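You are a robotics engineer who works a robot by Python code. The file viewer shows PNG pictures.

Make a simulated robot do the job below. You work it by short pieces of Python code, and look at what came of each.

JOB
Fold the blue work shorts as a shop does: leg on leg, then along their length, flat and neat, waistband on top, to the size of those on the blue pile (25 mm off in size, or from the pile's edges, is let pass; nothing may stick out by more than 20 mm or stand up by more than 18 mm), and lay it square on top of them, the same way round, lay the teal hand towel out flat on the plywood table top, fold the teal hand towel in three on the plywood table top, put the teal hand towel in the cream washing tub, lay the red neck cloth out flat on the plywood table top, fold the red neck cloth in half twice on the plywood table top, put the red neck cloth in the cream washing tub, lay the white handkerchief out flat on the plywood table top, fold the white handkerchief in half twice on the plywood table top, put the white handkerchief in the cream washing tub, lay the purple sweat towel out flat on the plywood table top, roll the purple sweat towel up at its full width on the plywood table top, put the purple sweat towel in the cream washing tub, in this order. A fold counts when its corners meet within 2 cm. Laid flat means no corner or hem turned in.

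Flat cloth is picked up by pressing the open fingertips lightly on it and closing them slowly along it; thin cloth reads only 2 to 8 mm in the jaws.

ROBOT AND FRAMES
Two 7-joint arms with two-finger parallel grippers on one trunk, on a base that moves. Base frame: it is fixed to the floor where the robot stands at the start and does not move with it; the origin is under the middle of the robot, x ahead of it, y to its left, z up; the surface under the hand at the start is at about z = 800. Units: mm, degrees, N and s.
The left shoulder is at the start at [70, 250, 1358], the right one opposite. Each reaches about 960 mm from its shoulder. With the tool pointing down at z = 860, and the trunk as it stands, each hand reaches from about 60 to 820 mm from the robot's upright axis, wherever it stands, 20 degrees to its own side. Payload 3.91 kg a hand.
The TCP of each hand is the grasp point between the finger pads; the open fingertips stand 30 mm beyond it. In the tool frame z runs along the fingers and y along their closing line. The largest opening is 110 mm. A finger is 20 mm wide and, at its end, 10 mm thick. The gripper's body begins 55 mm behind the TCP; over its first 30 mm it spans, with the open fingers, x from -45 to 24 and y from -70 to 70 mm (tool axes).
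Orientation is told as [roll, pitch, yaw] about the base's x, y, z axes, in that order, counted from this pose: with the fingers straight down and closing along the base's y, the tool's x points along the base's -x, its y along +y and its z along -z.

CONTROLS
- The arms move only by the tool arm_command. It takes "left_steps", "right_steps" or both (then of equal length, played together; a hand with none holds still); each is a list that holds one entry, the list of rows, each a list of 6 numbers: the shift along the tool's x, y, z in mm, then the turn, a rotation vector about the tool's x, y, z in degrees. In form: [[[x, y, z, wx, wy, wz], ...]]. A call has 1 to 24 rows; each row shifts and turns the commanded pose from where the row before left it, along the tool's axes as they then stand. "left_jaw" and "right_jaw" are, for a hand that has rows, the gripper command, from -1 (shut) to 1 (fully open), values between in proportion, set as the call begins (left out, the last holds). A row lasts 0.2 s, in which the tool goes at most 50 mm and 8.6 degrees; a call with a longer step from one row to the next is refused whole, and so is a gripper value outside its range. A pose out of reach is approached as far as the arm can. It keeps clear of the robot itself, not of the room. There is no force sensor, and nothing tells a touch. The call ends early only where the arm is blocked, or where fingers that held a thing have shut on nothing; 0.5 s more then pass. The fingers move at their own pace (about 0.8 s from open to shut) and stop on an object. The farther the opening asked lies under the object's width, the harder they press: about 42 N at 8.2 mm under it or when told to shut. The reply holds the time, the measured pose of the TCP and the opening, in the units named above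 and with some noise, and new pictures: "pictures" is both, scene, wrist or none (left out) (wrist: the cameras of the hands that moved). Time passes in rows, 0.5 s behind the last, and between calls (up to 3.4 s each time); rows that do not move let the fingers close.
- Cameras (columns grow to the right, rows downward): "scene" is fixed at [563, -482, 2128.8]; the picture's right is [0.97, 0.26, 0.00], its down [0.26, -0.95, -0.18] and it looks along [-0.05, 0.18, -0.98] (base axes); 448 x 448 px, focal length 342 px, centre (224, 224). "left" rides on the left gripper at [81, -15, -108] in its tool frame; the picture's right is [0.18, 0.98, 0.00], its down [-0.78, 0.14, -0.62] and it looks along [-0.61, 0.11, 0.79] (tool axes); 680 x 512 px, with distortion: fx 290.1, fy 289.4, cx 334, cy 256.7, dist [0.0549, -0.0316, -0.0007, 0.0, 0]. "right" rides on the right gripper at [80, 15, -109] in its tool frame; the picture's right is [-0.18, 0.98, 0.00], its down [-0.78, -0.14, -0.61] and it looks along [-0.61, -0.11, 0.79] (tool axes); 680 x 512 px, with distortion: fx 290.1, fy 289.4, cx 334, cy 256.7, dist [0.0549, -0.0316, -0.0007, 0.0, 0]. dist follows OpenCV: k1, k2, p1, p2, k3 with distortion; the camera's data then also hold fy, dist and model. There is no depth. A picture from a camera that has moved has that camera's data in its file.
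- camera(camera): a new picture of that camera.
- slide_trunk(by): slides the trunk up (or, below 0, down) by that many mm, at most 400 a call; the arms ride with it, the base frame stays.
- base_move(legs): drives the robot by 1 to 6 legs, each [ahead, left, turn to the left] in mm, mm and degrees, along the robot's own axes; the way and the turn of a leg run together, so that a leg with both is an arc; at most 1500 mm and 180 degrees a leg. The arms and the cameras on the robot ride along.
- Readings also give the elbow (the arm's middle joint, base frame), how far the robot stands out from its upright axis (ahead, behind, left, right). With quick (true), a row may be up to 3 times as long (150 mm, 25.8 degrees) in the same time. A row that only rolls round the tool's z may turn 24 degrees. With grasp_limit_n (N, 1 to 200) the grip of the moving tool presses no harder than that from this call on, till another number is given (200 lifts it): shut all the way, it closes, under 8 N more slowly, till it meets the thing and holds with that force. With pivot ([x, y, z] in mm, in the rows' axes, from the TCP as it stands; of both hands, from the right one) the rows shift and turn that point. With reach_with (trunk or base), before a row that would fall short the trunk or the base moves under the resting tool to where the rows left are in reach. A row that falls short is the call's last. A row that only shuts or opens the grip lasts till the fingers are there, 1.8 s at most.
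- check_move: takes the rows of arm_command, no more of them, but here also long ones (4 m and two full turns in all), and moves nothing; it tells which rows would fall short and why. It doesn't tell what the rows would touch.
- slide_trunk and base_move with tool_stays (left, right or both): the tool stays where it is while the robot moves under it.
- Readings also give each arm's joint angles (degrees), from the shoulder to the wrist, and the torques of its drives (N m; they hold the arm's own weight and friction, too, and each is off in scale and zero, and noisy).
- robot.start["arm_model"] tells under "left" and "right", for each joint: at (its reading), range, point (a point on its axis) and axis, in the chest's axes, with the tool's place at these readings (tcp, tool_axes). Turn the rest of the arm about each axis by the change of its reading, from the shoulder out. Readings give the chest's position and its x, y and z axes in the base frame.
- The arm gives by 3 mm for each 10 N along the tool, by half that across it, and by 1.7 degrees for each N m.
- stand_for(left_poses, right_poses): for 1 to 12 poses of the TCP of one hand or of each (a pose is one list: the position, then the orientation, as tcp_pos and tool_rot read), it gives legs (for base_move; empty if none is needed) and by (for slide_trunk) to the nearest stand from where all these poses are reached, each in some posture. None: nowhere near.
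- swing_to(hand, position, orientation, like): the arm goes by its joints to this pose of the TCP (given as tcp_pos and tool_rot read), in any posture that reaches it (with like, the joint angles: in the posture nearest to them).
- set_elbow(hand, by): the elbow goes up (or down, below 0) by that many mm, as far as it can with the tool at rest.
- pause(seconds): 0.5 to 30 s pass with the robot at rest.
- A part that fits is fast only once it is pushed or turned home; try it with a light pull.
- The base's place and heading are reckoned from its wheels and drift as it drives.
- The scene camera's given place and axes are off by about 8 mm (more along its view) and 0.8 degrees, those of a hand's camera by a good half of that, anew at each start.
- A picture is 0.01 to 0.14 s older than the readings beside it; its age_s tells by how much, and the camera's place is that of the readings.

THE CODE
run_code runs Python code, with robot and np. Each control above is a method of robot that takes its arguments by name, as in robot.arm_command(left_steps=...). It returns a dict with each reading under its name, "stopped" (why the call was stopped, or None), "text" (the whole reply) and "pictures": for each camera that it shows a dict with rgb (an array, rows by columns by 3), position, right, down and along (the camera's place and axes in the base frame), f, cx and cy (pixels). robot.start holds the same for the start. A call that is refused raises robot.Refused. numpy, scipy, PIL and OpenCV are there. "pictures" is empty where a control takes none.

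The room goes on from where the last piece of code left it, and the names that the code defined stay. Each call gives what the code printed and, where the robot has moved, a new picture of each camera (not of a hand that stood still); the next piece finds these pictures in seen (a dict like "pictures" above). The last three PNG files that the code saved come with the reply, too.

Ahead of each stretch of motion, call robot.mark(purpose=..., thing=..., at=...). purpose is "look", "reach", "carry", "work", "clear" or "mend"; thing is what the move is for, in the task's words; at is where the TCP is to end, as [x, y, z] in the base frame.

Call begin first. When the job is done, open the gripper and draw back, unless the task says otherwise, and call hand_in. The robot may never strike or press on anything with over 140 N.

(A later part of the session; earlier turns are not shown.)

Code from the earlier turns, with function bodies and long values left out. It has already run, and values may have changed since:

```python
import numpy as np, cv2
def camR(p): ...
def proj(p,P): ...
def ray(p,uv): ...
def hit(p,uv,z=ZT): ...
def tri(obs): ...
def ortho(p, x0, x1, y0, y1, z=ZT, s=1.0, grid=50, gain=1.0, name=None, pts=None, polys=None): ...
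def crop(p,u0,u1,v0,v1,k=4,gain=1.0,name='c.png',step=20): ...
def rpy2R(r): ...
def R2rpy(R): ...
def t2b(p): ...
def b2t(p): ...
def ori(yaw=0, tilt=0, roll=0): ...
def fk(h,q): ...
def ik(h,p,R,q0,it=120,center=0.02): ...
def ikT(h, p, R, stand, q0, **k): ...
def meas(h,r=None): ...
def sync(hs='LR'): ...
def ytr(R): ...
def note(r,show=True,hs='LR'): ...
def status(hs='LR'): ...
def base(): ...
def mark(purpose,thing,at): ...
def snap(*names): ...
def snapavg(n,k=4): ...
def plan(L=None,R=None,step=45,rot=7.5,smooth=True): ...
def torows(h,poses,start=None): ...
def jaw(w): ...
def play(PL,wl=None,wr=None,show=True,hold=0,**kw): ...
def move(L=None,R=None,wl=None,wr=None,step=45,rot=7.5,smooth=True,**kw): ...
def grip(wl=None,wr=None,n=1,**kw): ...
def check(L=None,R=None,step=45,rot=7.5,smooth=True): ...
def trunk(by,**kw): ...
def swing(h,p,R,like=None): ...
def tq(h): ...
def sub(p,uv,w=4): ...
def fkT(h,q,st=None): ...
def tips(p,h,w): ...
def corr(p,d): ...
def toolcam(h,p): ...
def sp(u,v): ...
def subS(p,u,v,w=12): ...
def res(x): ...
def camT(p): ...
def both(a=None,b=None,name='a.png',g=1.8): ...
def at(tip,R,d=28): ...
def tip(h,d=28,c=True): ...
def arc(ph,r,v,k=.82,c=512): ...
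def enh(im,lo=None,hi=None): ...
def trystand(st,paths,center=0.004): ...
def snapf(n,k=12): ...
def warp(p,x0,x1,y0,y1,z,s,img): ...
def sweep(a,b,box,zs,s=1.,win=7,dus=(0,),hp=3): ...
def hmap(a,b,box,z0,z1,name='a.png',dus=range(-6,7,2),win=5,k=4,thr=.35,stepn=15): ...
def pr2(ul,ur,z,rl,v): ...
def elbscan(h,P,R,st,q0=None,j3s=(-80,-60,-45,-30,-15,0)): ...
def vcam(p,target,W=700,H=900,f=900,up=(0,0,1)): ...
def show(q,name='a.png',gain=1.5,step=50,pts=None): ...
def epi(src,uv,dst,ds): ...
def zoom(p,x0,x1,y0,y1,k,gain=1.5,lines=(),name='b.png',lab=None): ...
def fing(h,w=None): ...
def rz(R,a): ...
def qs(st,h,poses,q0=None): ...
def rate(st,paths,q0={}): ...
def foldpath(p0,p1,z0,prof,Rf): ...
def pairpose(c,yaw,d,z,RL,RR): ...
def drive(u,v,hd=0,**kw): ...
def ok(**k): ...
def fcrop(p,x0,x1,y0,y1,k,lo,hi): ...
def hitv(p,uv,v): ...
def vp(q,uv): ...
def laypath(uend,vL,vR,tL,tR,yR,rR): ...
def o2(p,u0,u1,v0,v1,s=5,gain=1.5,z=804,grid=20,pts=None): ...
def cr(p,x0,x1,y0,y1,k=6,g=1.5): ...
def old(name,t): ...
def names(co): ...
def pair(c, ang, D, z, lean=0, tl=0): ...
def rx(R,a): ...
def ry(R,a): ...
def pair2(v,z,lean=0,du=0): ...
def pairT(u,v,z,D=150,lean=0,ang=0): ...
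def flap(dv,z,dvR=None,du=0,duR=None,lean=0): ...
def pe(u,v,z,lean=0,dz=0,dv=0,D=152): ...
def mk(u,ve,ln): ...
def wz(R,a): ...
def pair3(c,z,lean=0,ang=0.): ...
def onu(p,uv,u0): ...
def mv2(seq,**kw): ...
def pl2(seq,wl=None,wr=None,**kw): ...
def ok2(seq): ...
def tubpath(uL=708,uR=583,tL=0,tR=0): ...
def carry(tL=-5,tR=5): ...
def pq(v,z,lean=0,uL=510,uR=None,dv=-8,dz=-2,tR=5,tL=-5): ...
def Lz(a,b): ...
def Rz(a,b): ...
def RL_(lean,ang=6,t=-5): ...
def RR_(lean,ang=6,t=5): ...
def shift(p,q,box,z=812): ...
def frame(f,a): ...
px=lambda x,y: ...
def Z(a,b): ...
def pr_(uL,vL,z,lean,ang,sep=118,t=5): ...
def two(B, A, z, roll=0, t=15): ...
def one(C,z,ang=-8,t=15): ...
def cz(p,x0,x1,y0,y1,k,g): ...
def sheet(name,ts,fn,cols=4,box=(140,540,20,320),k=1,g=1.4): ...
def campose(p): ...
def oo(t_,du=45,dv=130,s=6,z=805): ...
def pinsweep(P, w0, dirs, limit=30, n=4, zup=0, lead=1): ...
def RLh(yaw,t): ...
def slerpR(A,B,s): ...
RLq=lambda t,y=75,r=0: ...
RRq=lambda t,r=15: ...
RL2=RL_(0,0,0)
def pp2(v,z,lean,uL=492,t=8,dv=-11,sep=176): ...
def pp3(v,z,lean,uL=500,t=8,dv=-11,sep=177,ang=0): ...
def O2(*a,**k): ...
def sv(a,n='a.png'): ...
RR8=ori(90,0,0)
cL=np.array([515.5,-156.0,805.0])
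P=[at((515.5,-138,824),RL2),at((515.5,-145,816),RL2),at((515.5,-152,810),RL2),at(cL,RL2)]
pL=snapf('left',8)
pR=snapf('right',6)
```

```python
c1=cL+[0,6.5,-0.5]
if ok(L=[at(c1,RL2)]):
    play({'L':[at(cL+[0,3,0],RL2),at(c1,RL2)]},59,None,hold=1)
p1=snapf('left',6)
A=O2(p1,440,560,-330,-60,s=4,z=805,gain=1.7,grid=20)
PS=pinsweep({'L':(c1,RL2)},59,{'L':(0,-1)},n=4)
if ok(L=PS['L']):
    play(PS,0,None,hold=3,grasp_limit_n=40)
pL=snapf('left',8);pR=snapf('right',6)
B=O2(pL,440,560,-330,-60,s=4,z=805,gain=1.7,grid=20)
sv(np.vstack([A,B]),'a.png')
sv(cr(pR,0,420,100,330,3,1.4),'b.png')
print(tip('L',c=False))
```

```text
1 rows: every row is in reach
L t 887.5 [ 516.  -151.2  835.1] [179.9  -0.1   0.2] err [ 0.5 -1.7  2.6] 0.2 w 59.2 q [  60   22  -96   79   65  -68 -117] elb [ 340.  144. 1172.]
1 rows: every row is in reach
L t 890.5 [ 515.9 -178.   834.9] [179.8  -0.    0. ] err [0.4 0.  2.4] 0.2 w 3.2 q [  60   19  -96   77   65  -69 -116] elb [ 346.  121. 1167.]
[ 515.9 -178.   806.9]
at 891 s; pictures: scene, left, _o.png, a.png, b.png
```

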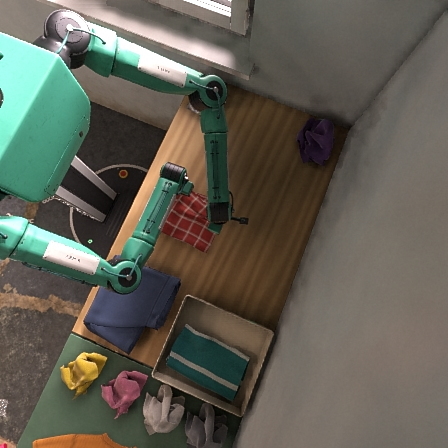

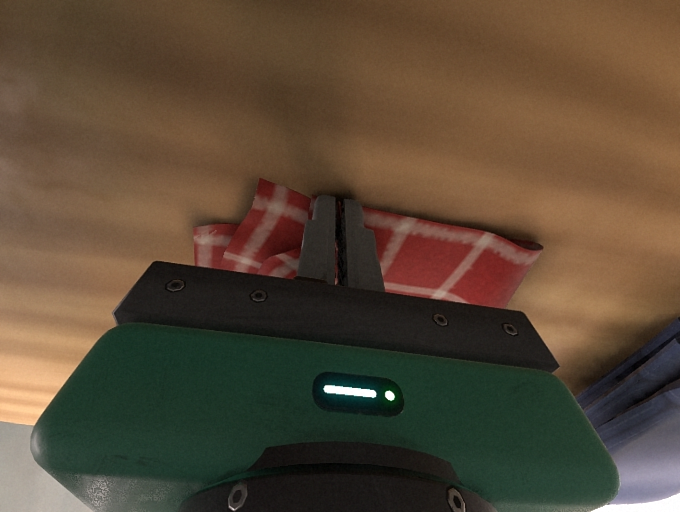

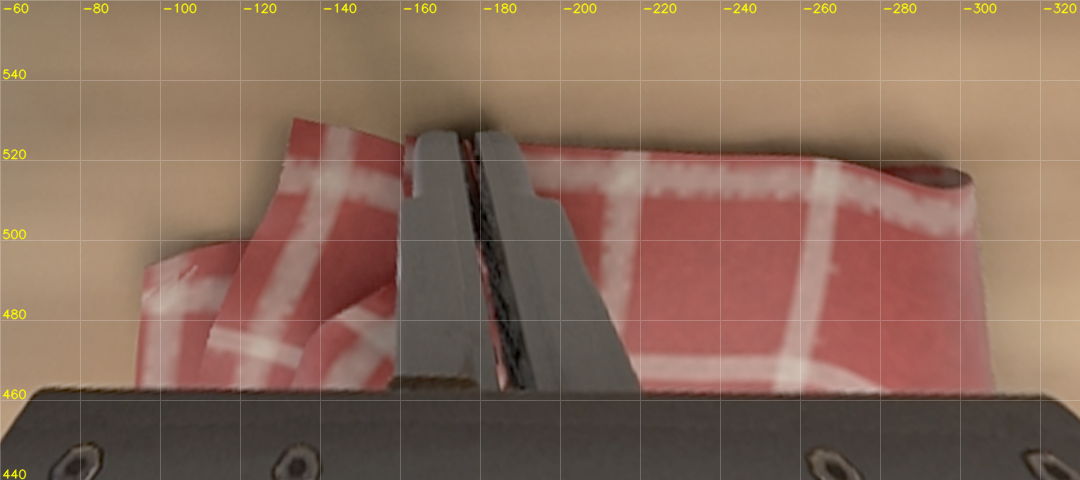

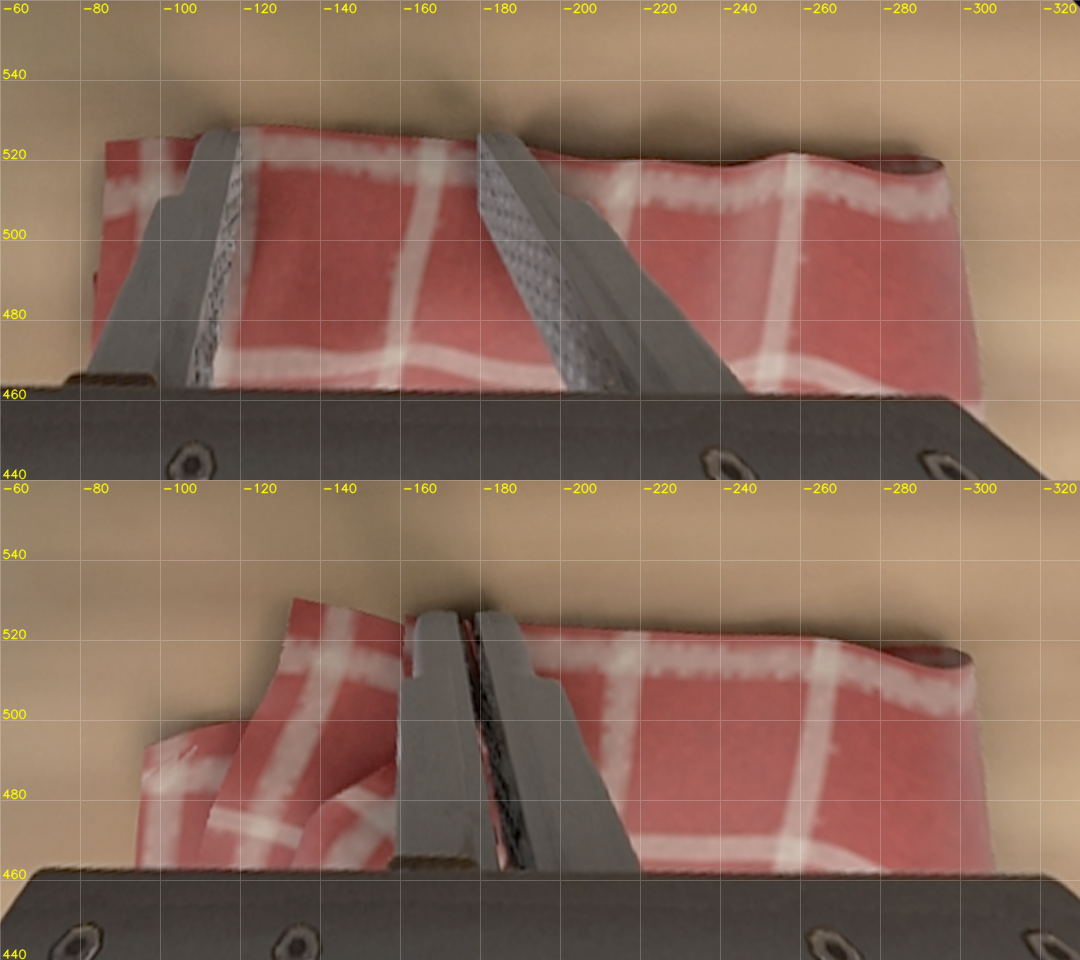

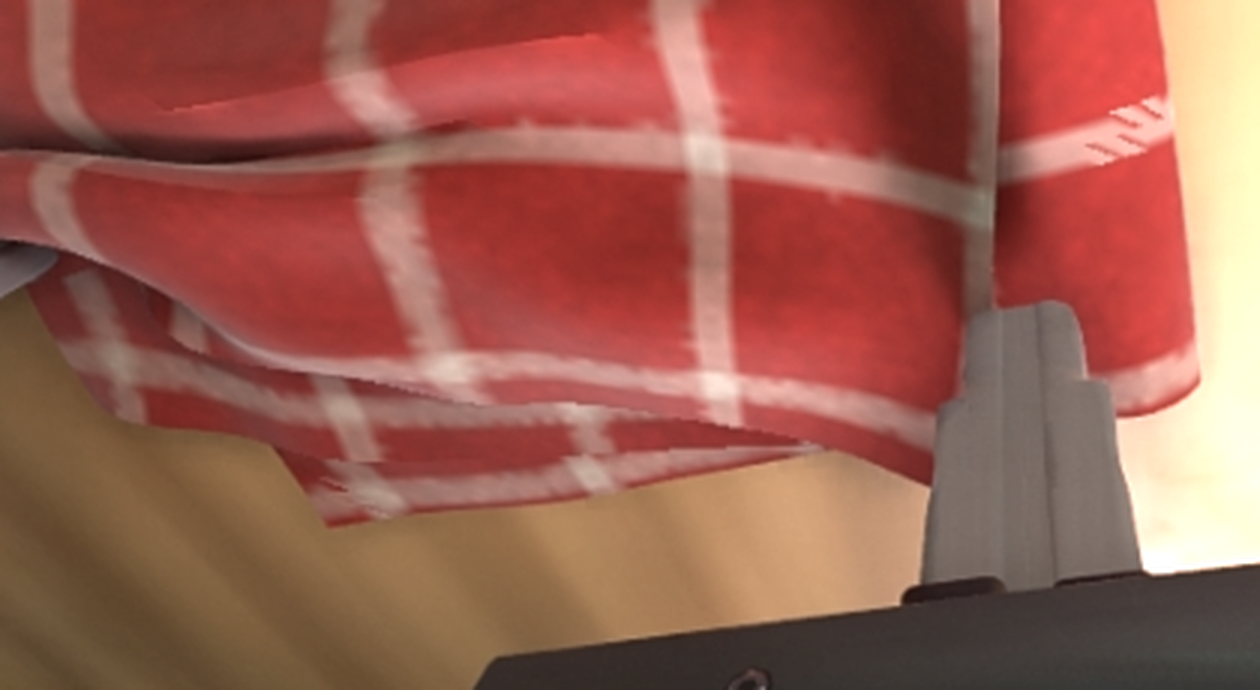

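```python
c2=tip('L');print(c2)
P=[at((515,-178,812),RL2),at((510,-178,818),RL2),at((498,-177,819),RL2),at((487,-176,816),RL2)]
if ok(L=P):
    mark('work','red neck cloth: top pair onto bottom pair',P[-1][0])
    play({'L':P},None,None,hold=1)
pL=snapf('left',8);pR=snapf('right',6)
B=O2(pL,420,560,-330,-60,s=4,z=805,gain=1.7,grid=20)
sv(B,'a.png')
sv(cr(pR,0,420,0,330,3,1.4),'b.png')
print(tip('L',c=False))
```

```text
[ 515.5 -178.   804.5]
1 rows: every row is in reach
L t 891.8 [ 487.3 -175.5  844.3] [179.8  -0.   -0.1] err [0.3 0.5 0.3] 0.2 w 3.2 q [  60   22  -97   84   63  -71 -111] elb [ 341.  138. 1169.]
[ 487.3 -175.5  816.3]
at 892 s; pictures: scene, left, _o.png, a.png, b.png
```

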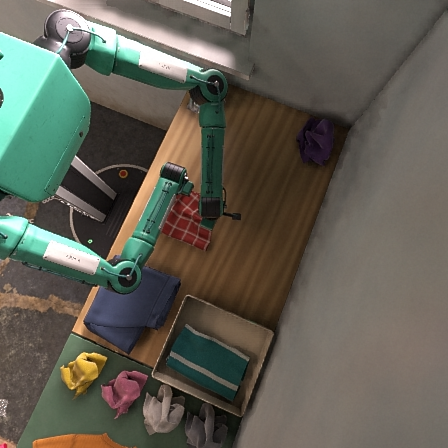

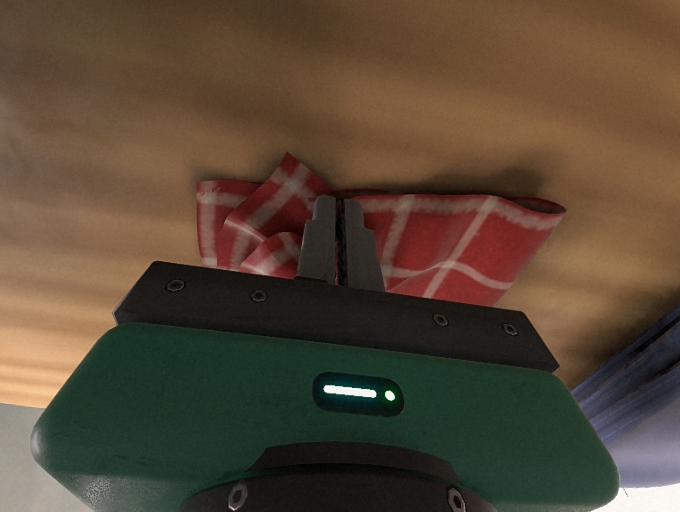

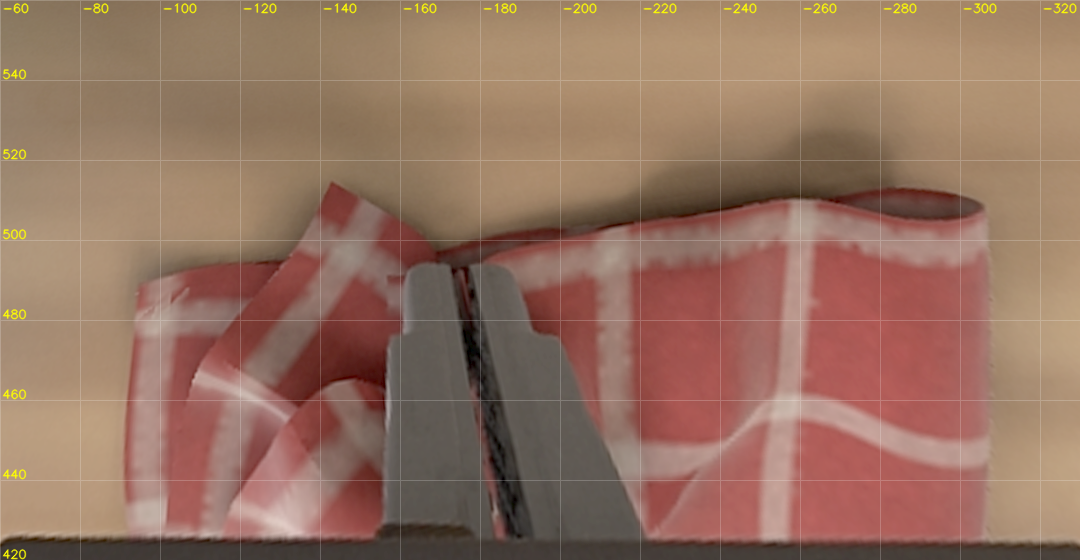

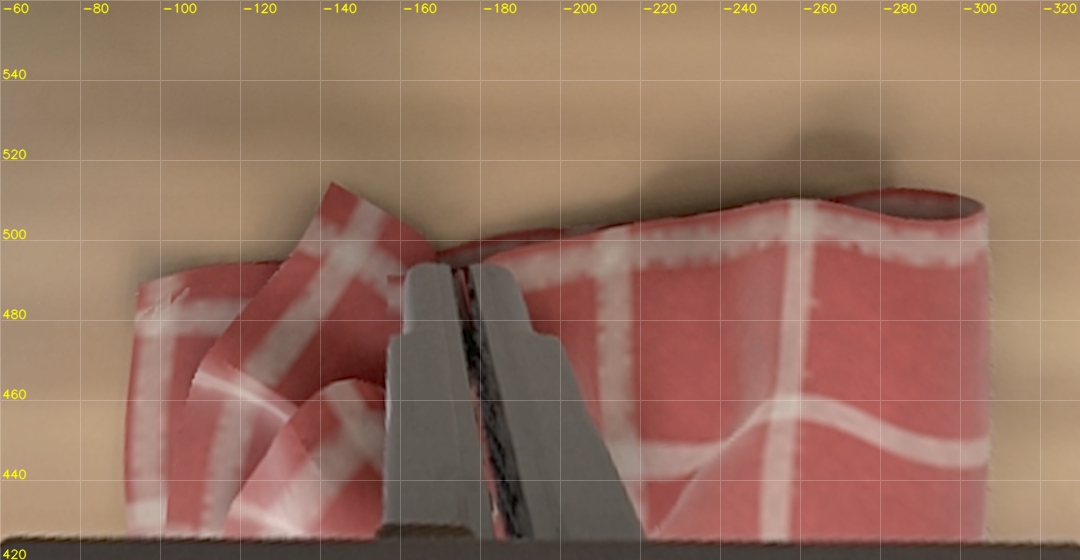

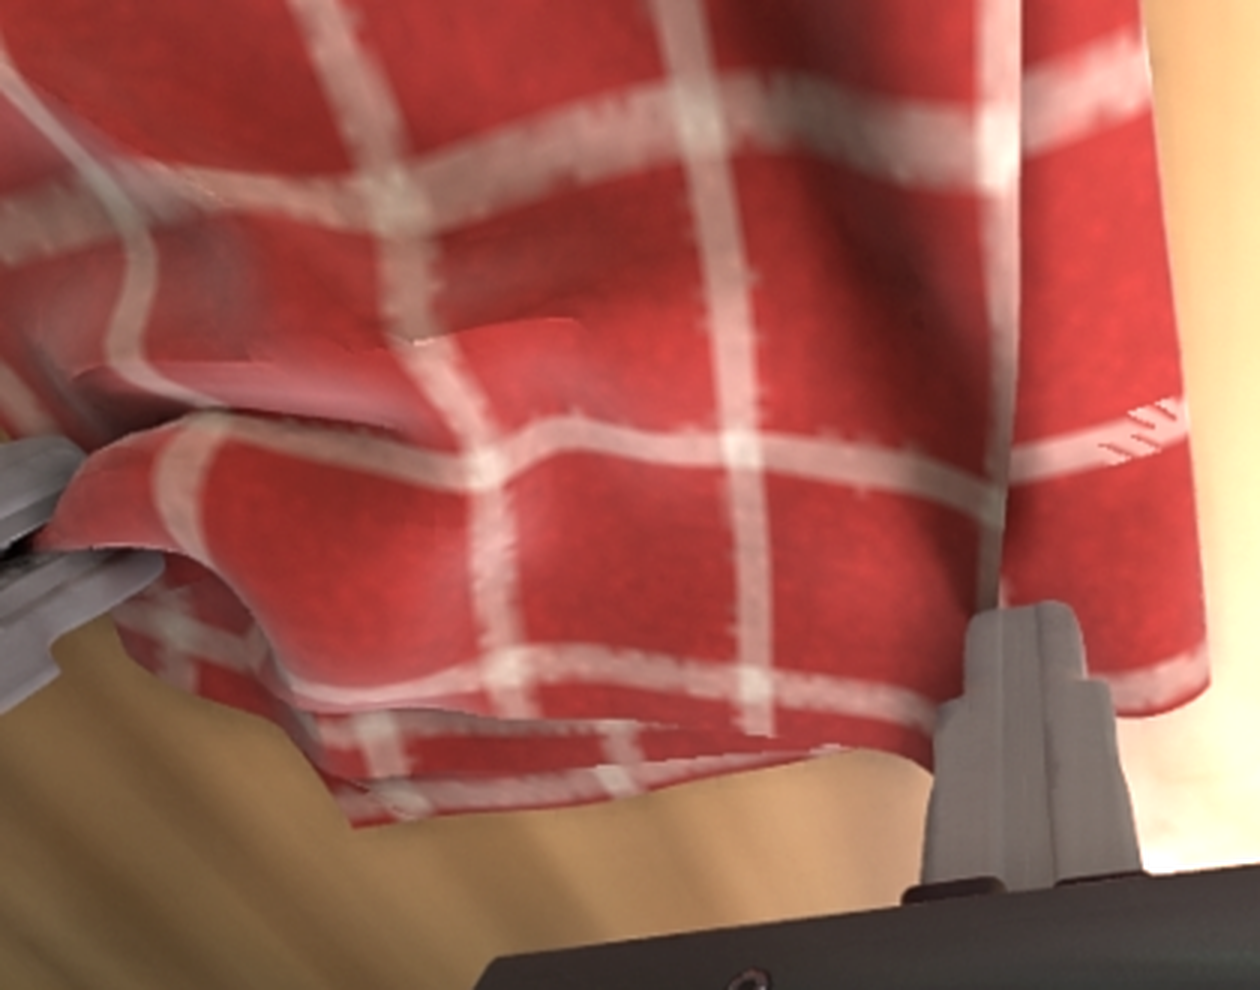

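```python
c3=np.array([484,-176,805.5])
P=[at(c3+[1,0,5],RL2),at(c3,RL2)]
P2=[at(c3+[0,13,0],RL2)];P3=[at(c3+[0,28,0],RL2)]
if ok(L=P+P2+P3):
    play({'L':P},None,None)
    play({'L':P2},30,None,grasp_limit_n=200)
    p1=snapf('left',4)
    play({'L':P3},60,None,hold=1)
pL=snapf('left',8);pR=snapf('right',6)
A=O2(p1,420,540,-330,-60,s=4,z=805,gain=1.7,grid=20)
B=O2(pL,420,540,-330,-60,s=4,z=805,gain=1.7,grid=20)
sv(np.vstack([A,B]),'a.png')
sv(cr(pR,0,420,0,330,3,1.4),'b.png')
print(tip('L',c=False))
```

```text
1 rows: every row is in reach
L t 892.6 [ 484.4 -175.8  835.7] [179.8  -0.1  -0.1] err [0.4 0.2 2.2] 0.2 w 3.2 q [  60   21  -98   83   63  -69 -111] elb [ 341.  137. 1168.]
L t 893.4 [ 484.3 -163.9  835.7] [179.8  -0.1  -0. ] err [ 0.3 -0.9  2.2] 0.2 w 30.1 q [  60   23  -98   84   63  -69 -112] elb [ 338.  148. 1169.]
L t 894.0 [ 484.5 -147.9  835.8] [180.   -0.1   0.2] err [0.5 0.1 2.3] 0.2 w 59.8 q [  60   25  -98   85   63  -68 -112] elb [ 333.  160. 1172.]
[ 484.5 -148.   807.8]
at 894 s; pictures: scene, left, _o.png, a.png, b.png
```

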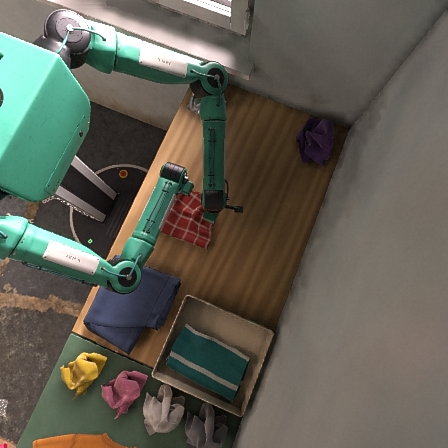

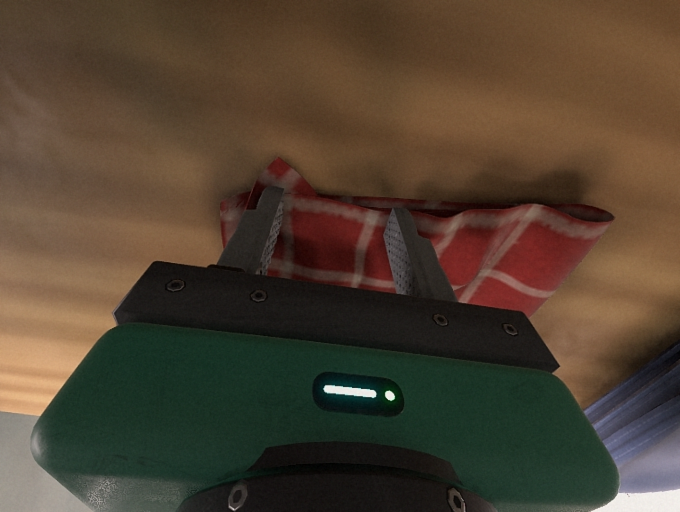

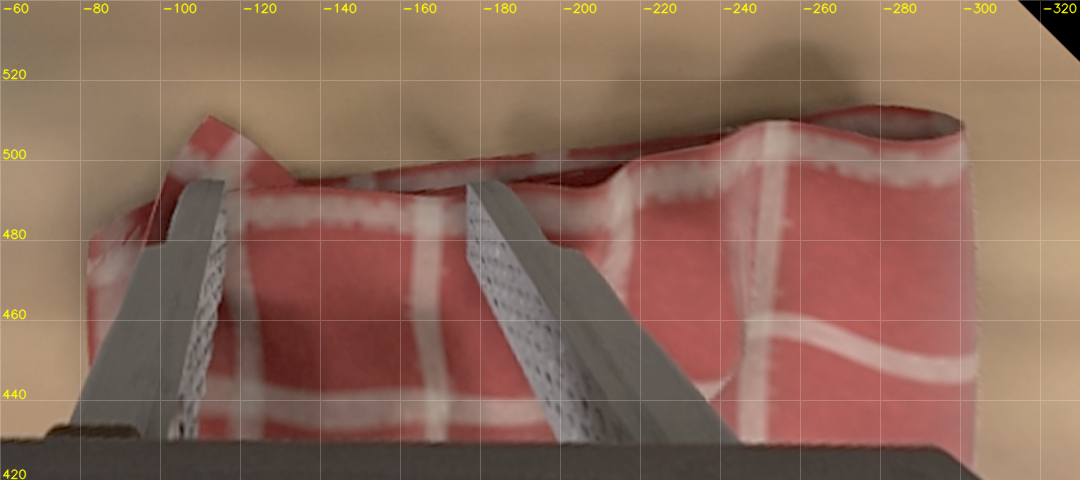

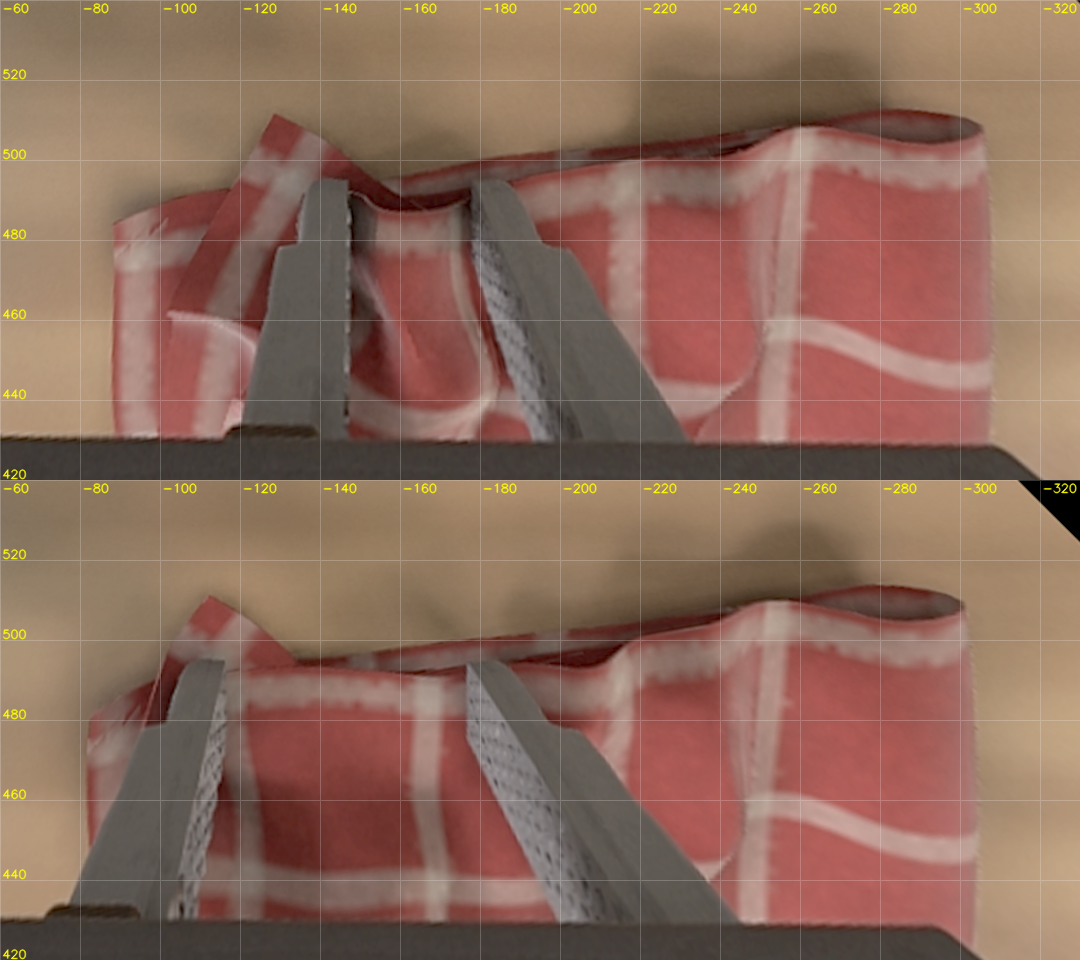

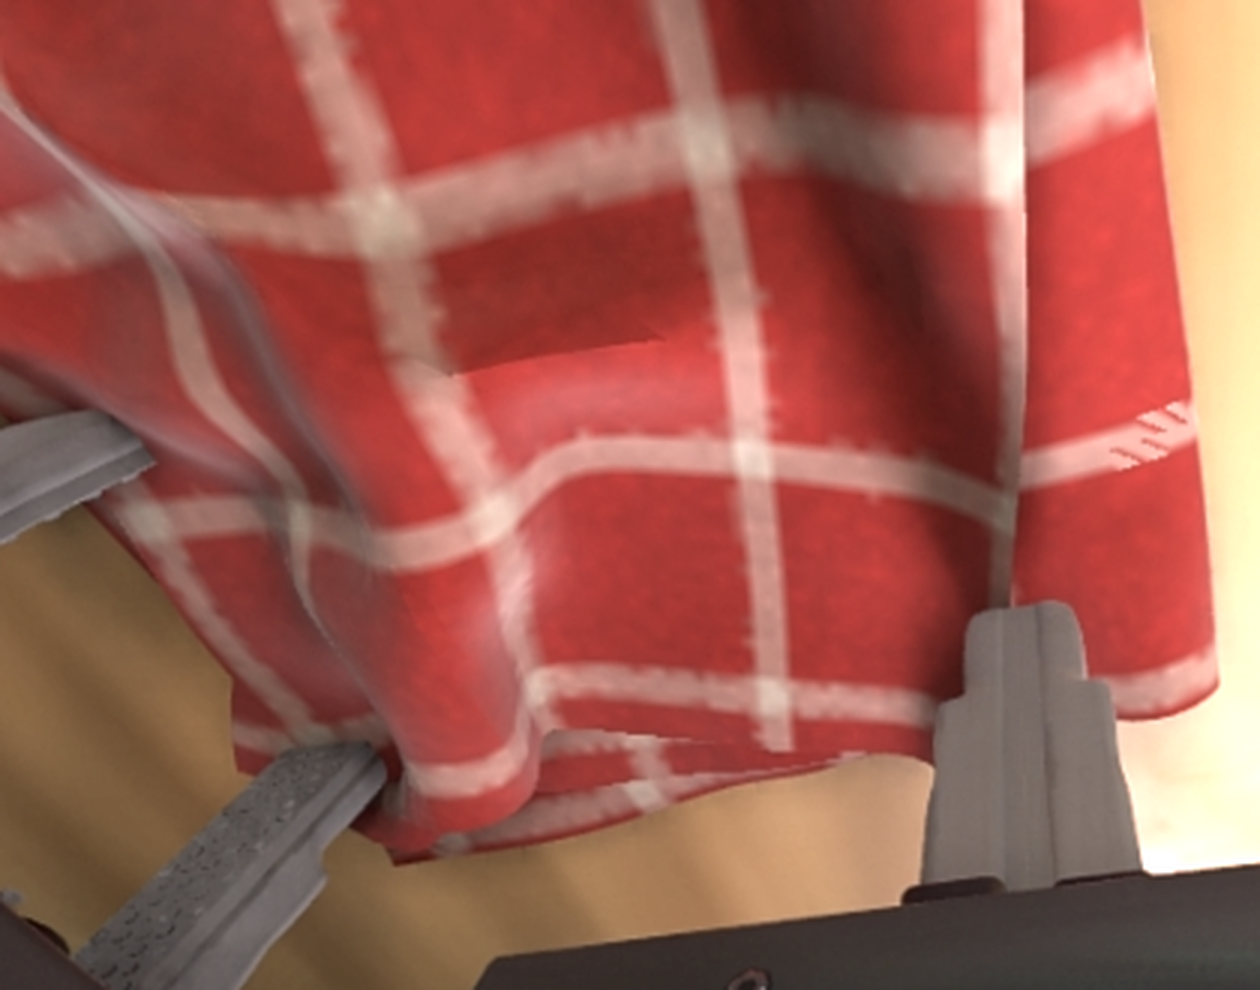

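```python
cre=hit(pR,(1012/3,590/3),808);print(cre,hit(pR,(1200/3,590/3),808))
cR=np.array([cre[0]+5,-129,803.0])
P=[at(cR+[0,0,8],RR8),at(cR,RR8)]
P2=[at(cR+[-8,0,0],RR8),at(cR+[-16,0,0],RR8)]
if ok(R=P+P2):
    mark('work','red neck cloth: top pair crease',at(cR+[-30,0,0],RR8)[0])
    play({'R':P},None,None,hold=1)
    p1=snapf('right',4)
    play({'R':P2},None,None)
pL=snapf('left',6);pR=snapf('right',6)
B=O2(pL,420,540,-330,-60,s=4,z=805,gain=1.7,grid=20)
sv(B,'a.png')
sv(np.hstack([cr(p1,0,440,0,330,2,1.4),cr(pR,0,440,0,330,2,1.4)]),'b.png')
print(tip('R',c=False))
```

```text
[ 329.6 -136.1  808. ] [ 294.5 -129.9  808. ]
1 rows: every row is in reach
R t 894.8 [ 335.5 -129.3  832.6] [90.  -0.  -0.1] err [ 1.  -0.3  1.6] 0.1 w 0.0 q [ 51   3 -99  87  51 -79   1] elb [ 323. -491. 1106.]
R t 895.6 [ 321.4 -128.8  832.6] [90.  -0.  -0.3] err [2.8 0.2 1.6] 0.3 w 0.0 q [  50    3 -100   89   50  -80    3] elb [ 319. -492. 1101.]
[ 321.5 -128.8  804.6]
at 896 s; pictures: scene, right, _o.png, a.png, b.png
```

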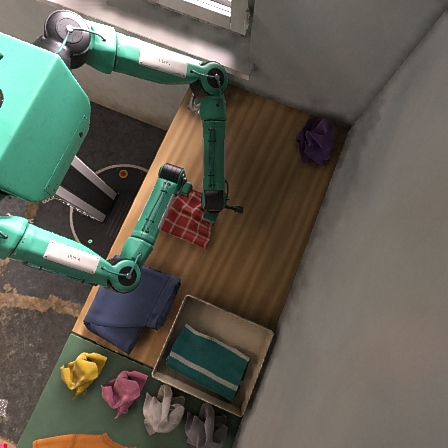

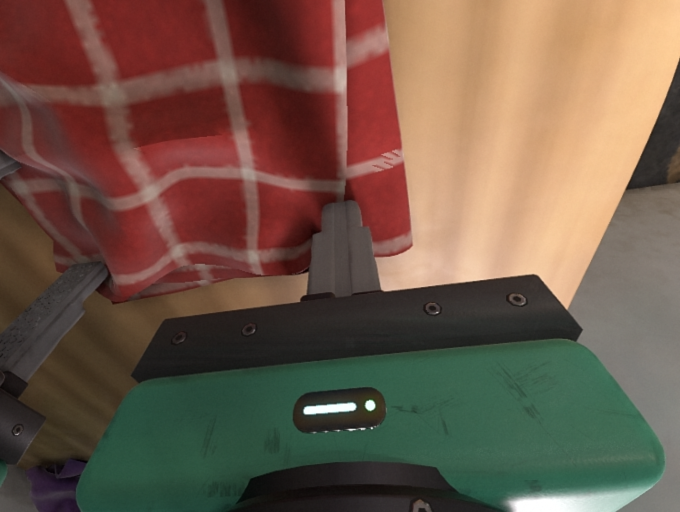

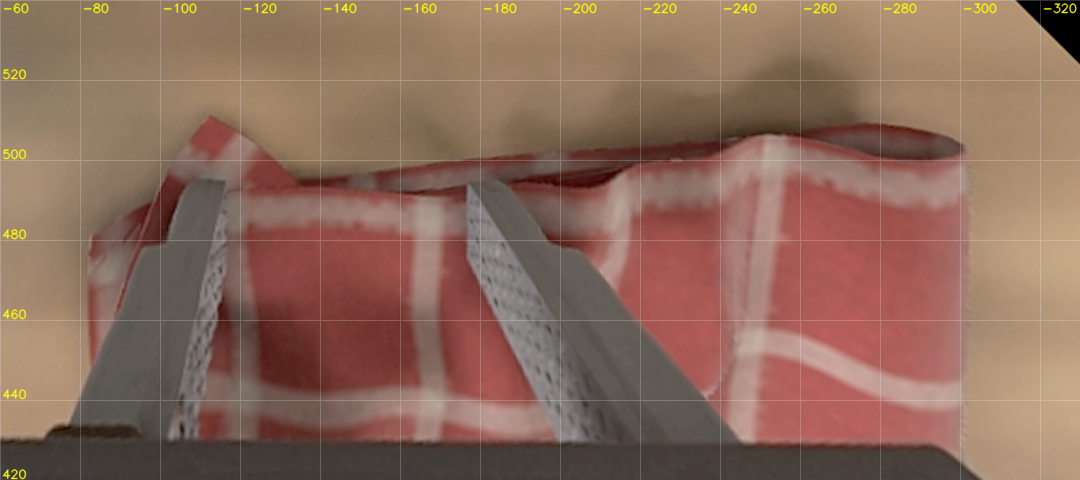

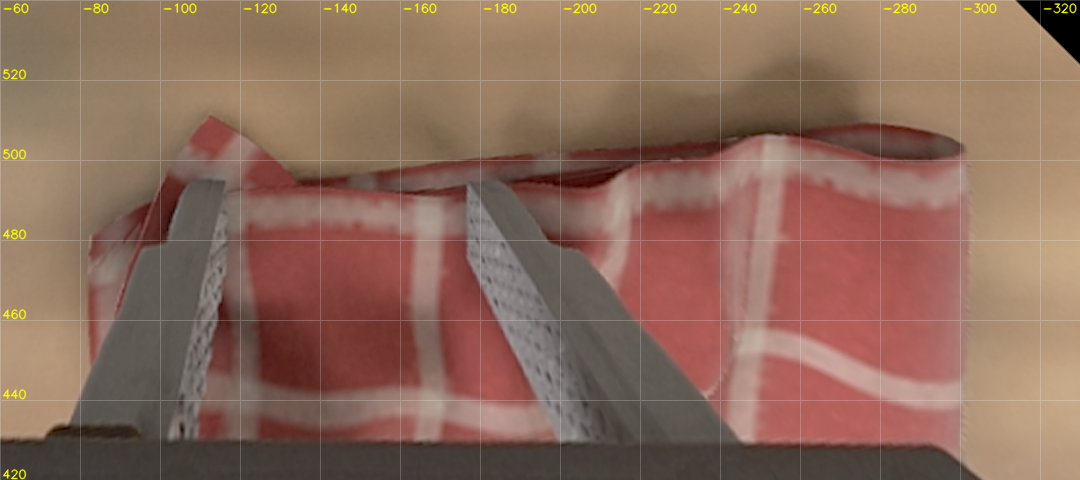

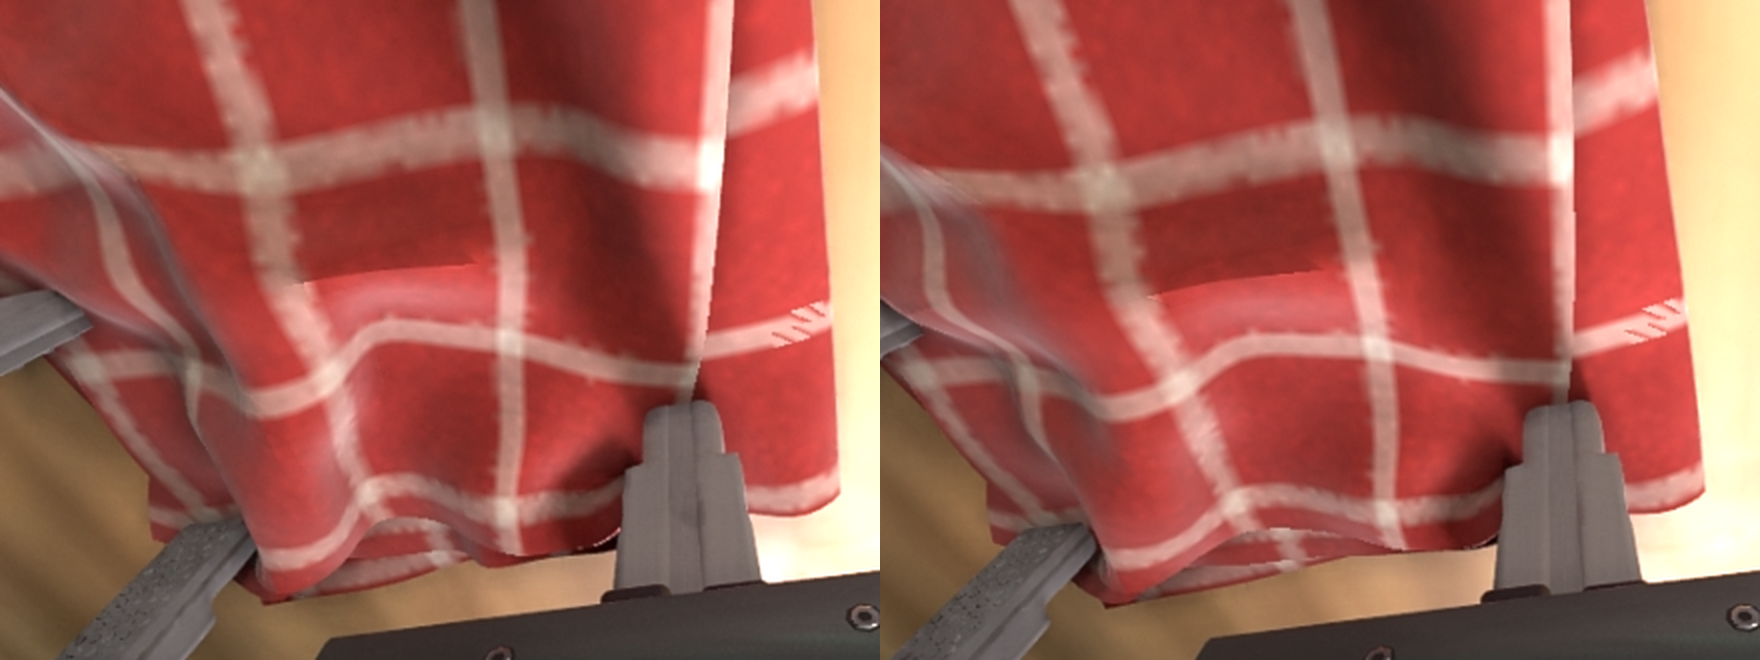

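```python
P2=[at(cR+[-24,0,0.3],RR8),at(cR+[-32,0,0.3],RR8),at(cR+[-37,0,0.3],RR8)]
if ok(R=P2):
    play({'R':P2},None,None)
pL=snapf('left',6);pR=snapf('right',6)
B=O2(pL,420,540,-330,-60,s=4,z=805,gain=1.7,grid=20)
sv(B,'a.png')
sv(cr(pR,0,440,0,330,3,1.4),'b.png')
print(tip('R',c=False))
```

```text
1 rows: every row is in reach
R t 896.7 [ 299.8 -129.   832.4] [89.9  0.  -0.3] err [2.2 0.  1.1] 0.3 w 0.0 q [  49    3 -100   91   48  -81    5] elb [ 314. -493. 1096.]
[ 299.9 -129.   804.4]
at 897 s; pictures: scene, right, _o.png, a.png, b.png
```

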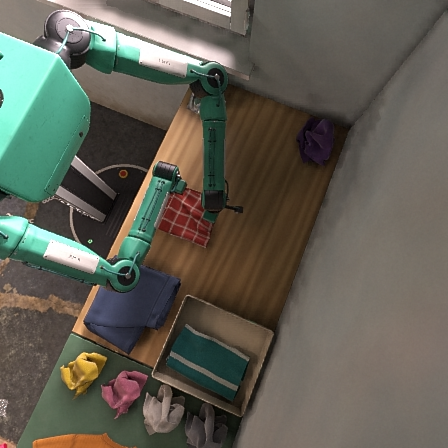

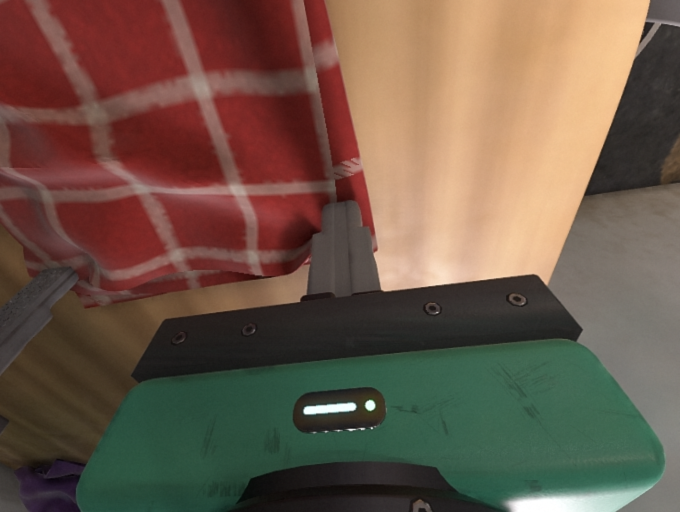

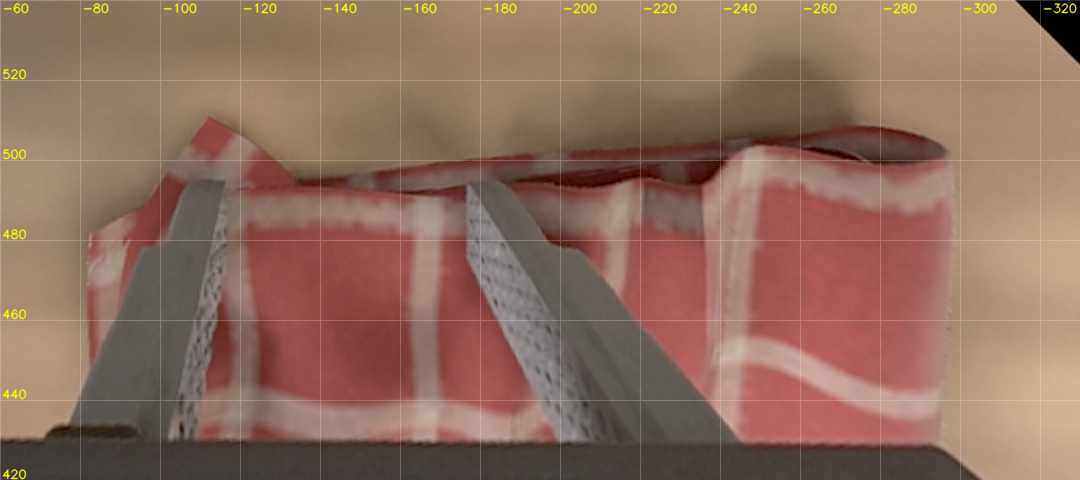

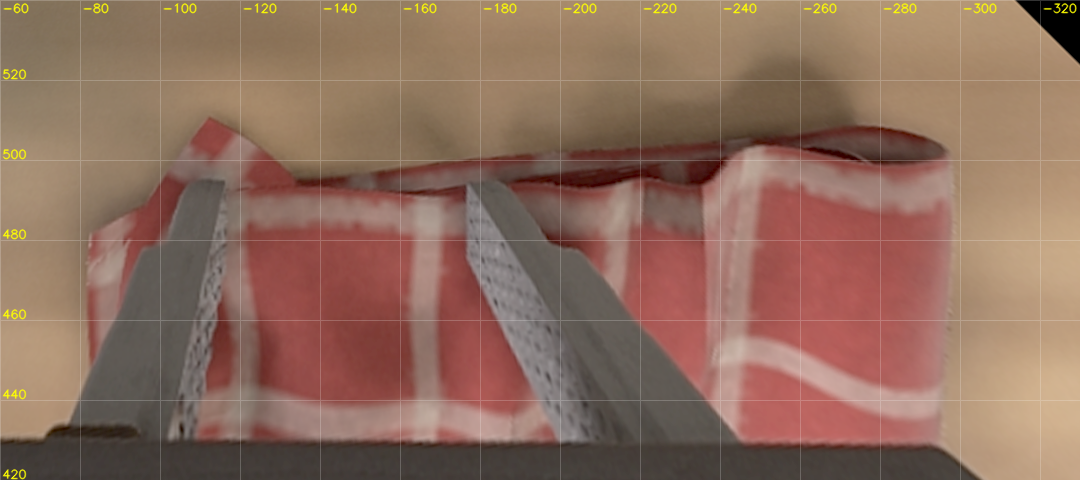

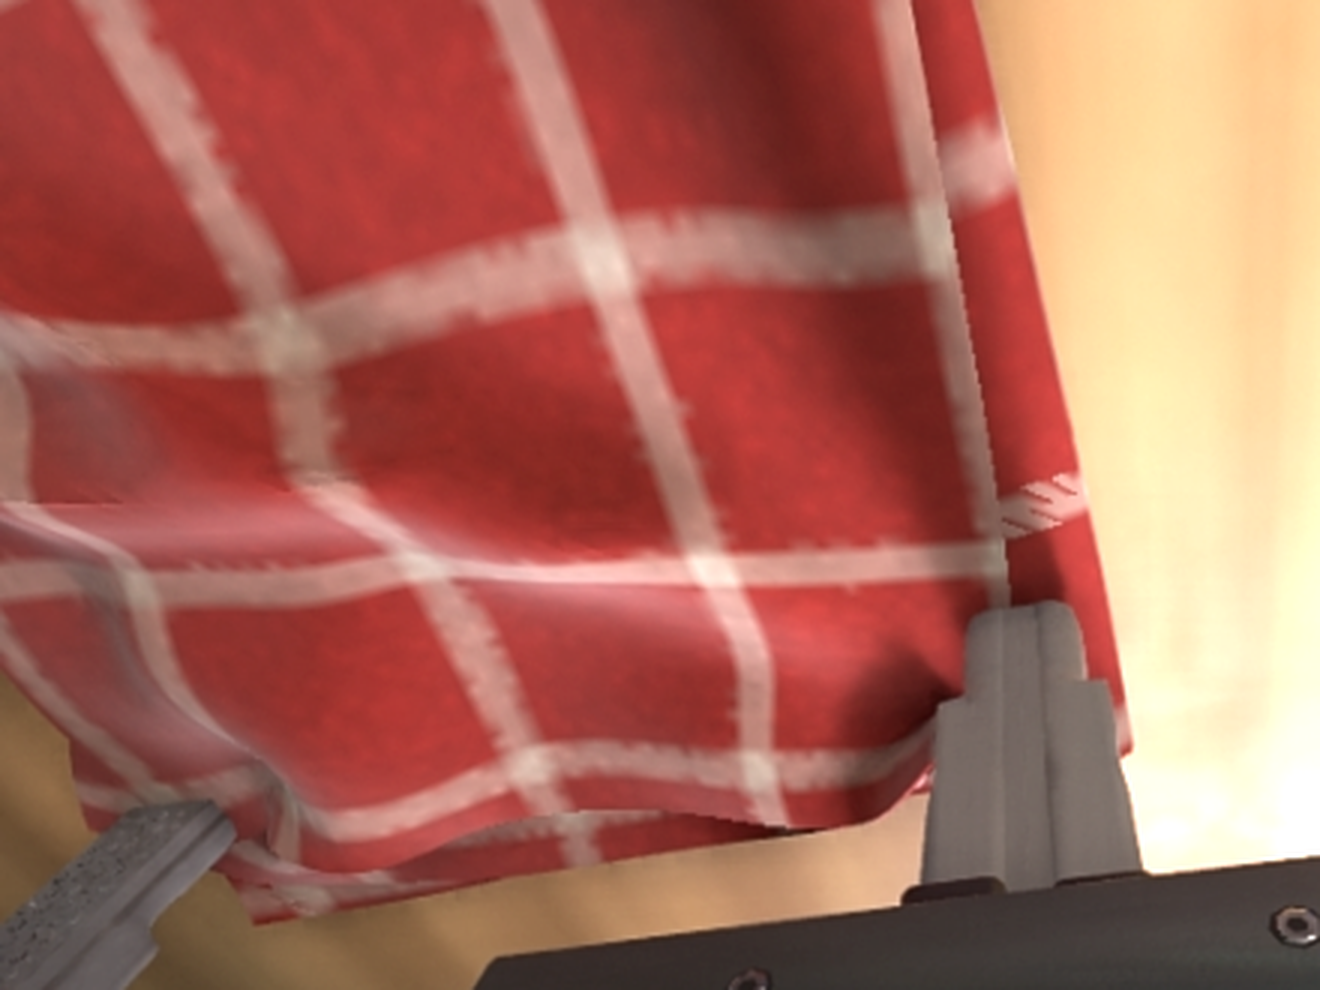

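```python
P2=[at(cR+[-44,1,0],RR8),at(cR+[-51,2,0],RR8)]
if ok(R=P2):
    play({'R':P2},None,None)
pL=snapf('left',6);pR=snapf('right',6)
B=O2(pL,420,540,-330,-60,s=4,z=805,gain=1.7,grid=20)
sv(B,'a.png')
sv(cr(pR,0,440,0,330,3,1.4),'b.png')
print(tip('R',c=False))
```

```text
1 rows: every row is in reach
R t 897.5 [ 285.3 -126.9  832.1] [89.9  0.  -0.3] err [1.7 0.1 1.1] 0.3 w 0.0 q [  49    3 -101   92   47  -82    7] elb [ 310. -491. 1091.]
[ 285.5 -126.9  804.1]
at 898 s; pictures: scene, right, _o.png, a.png, b.png
```

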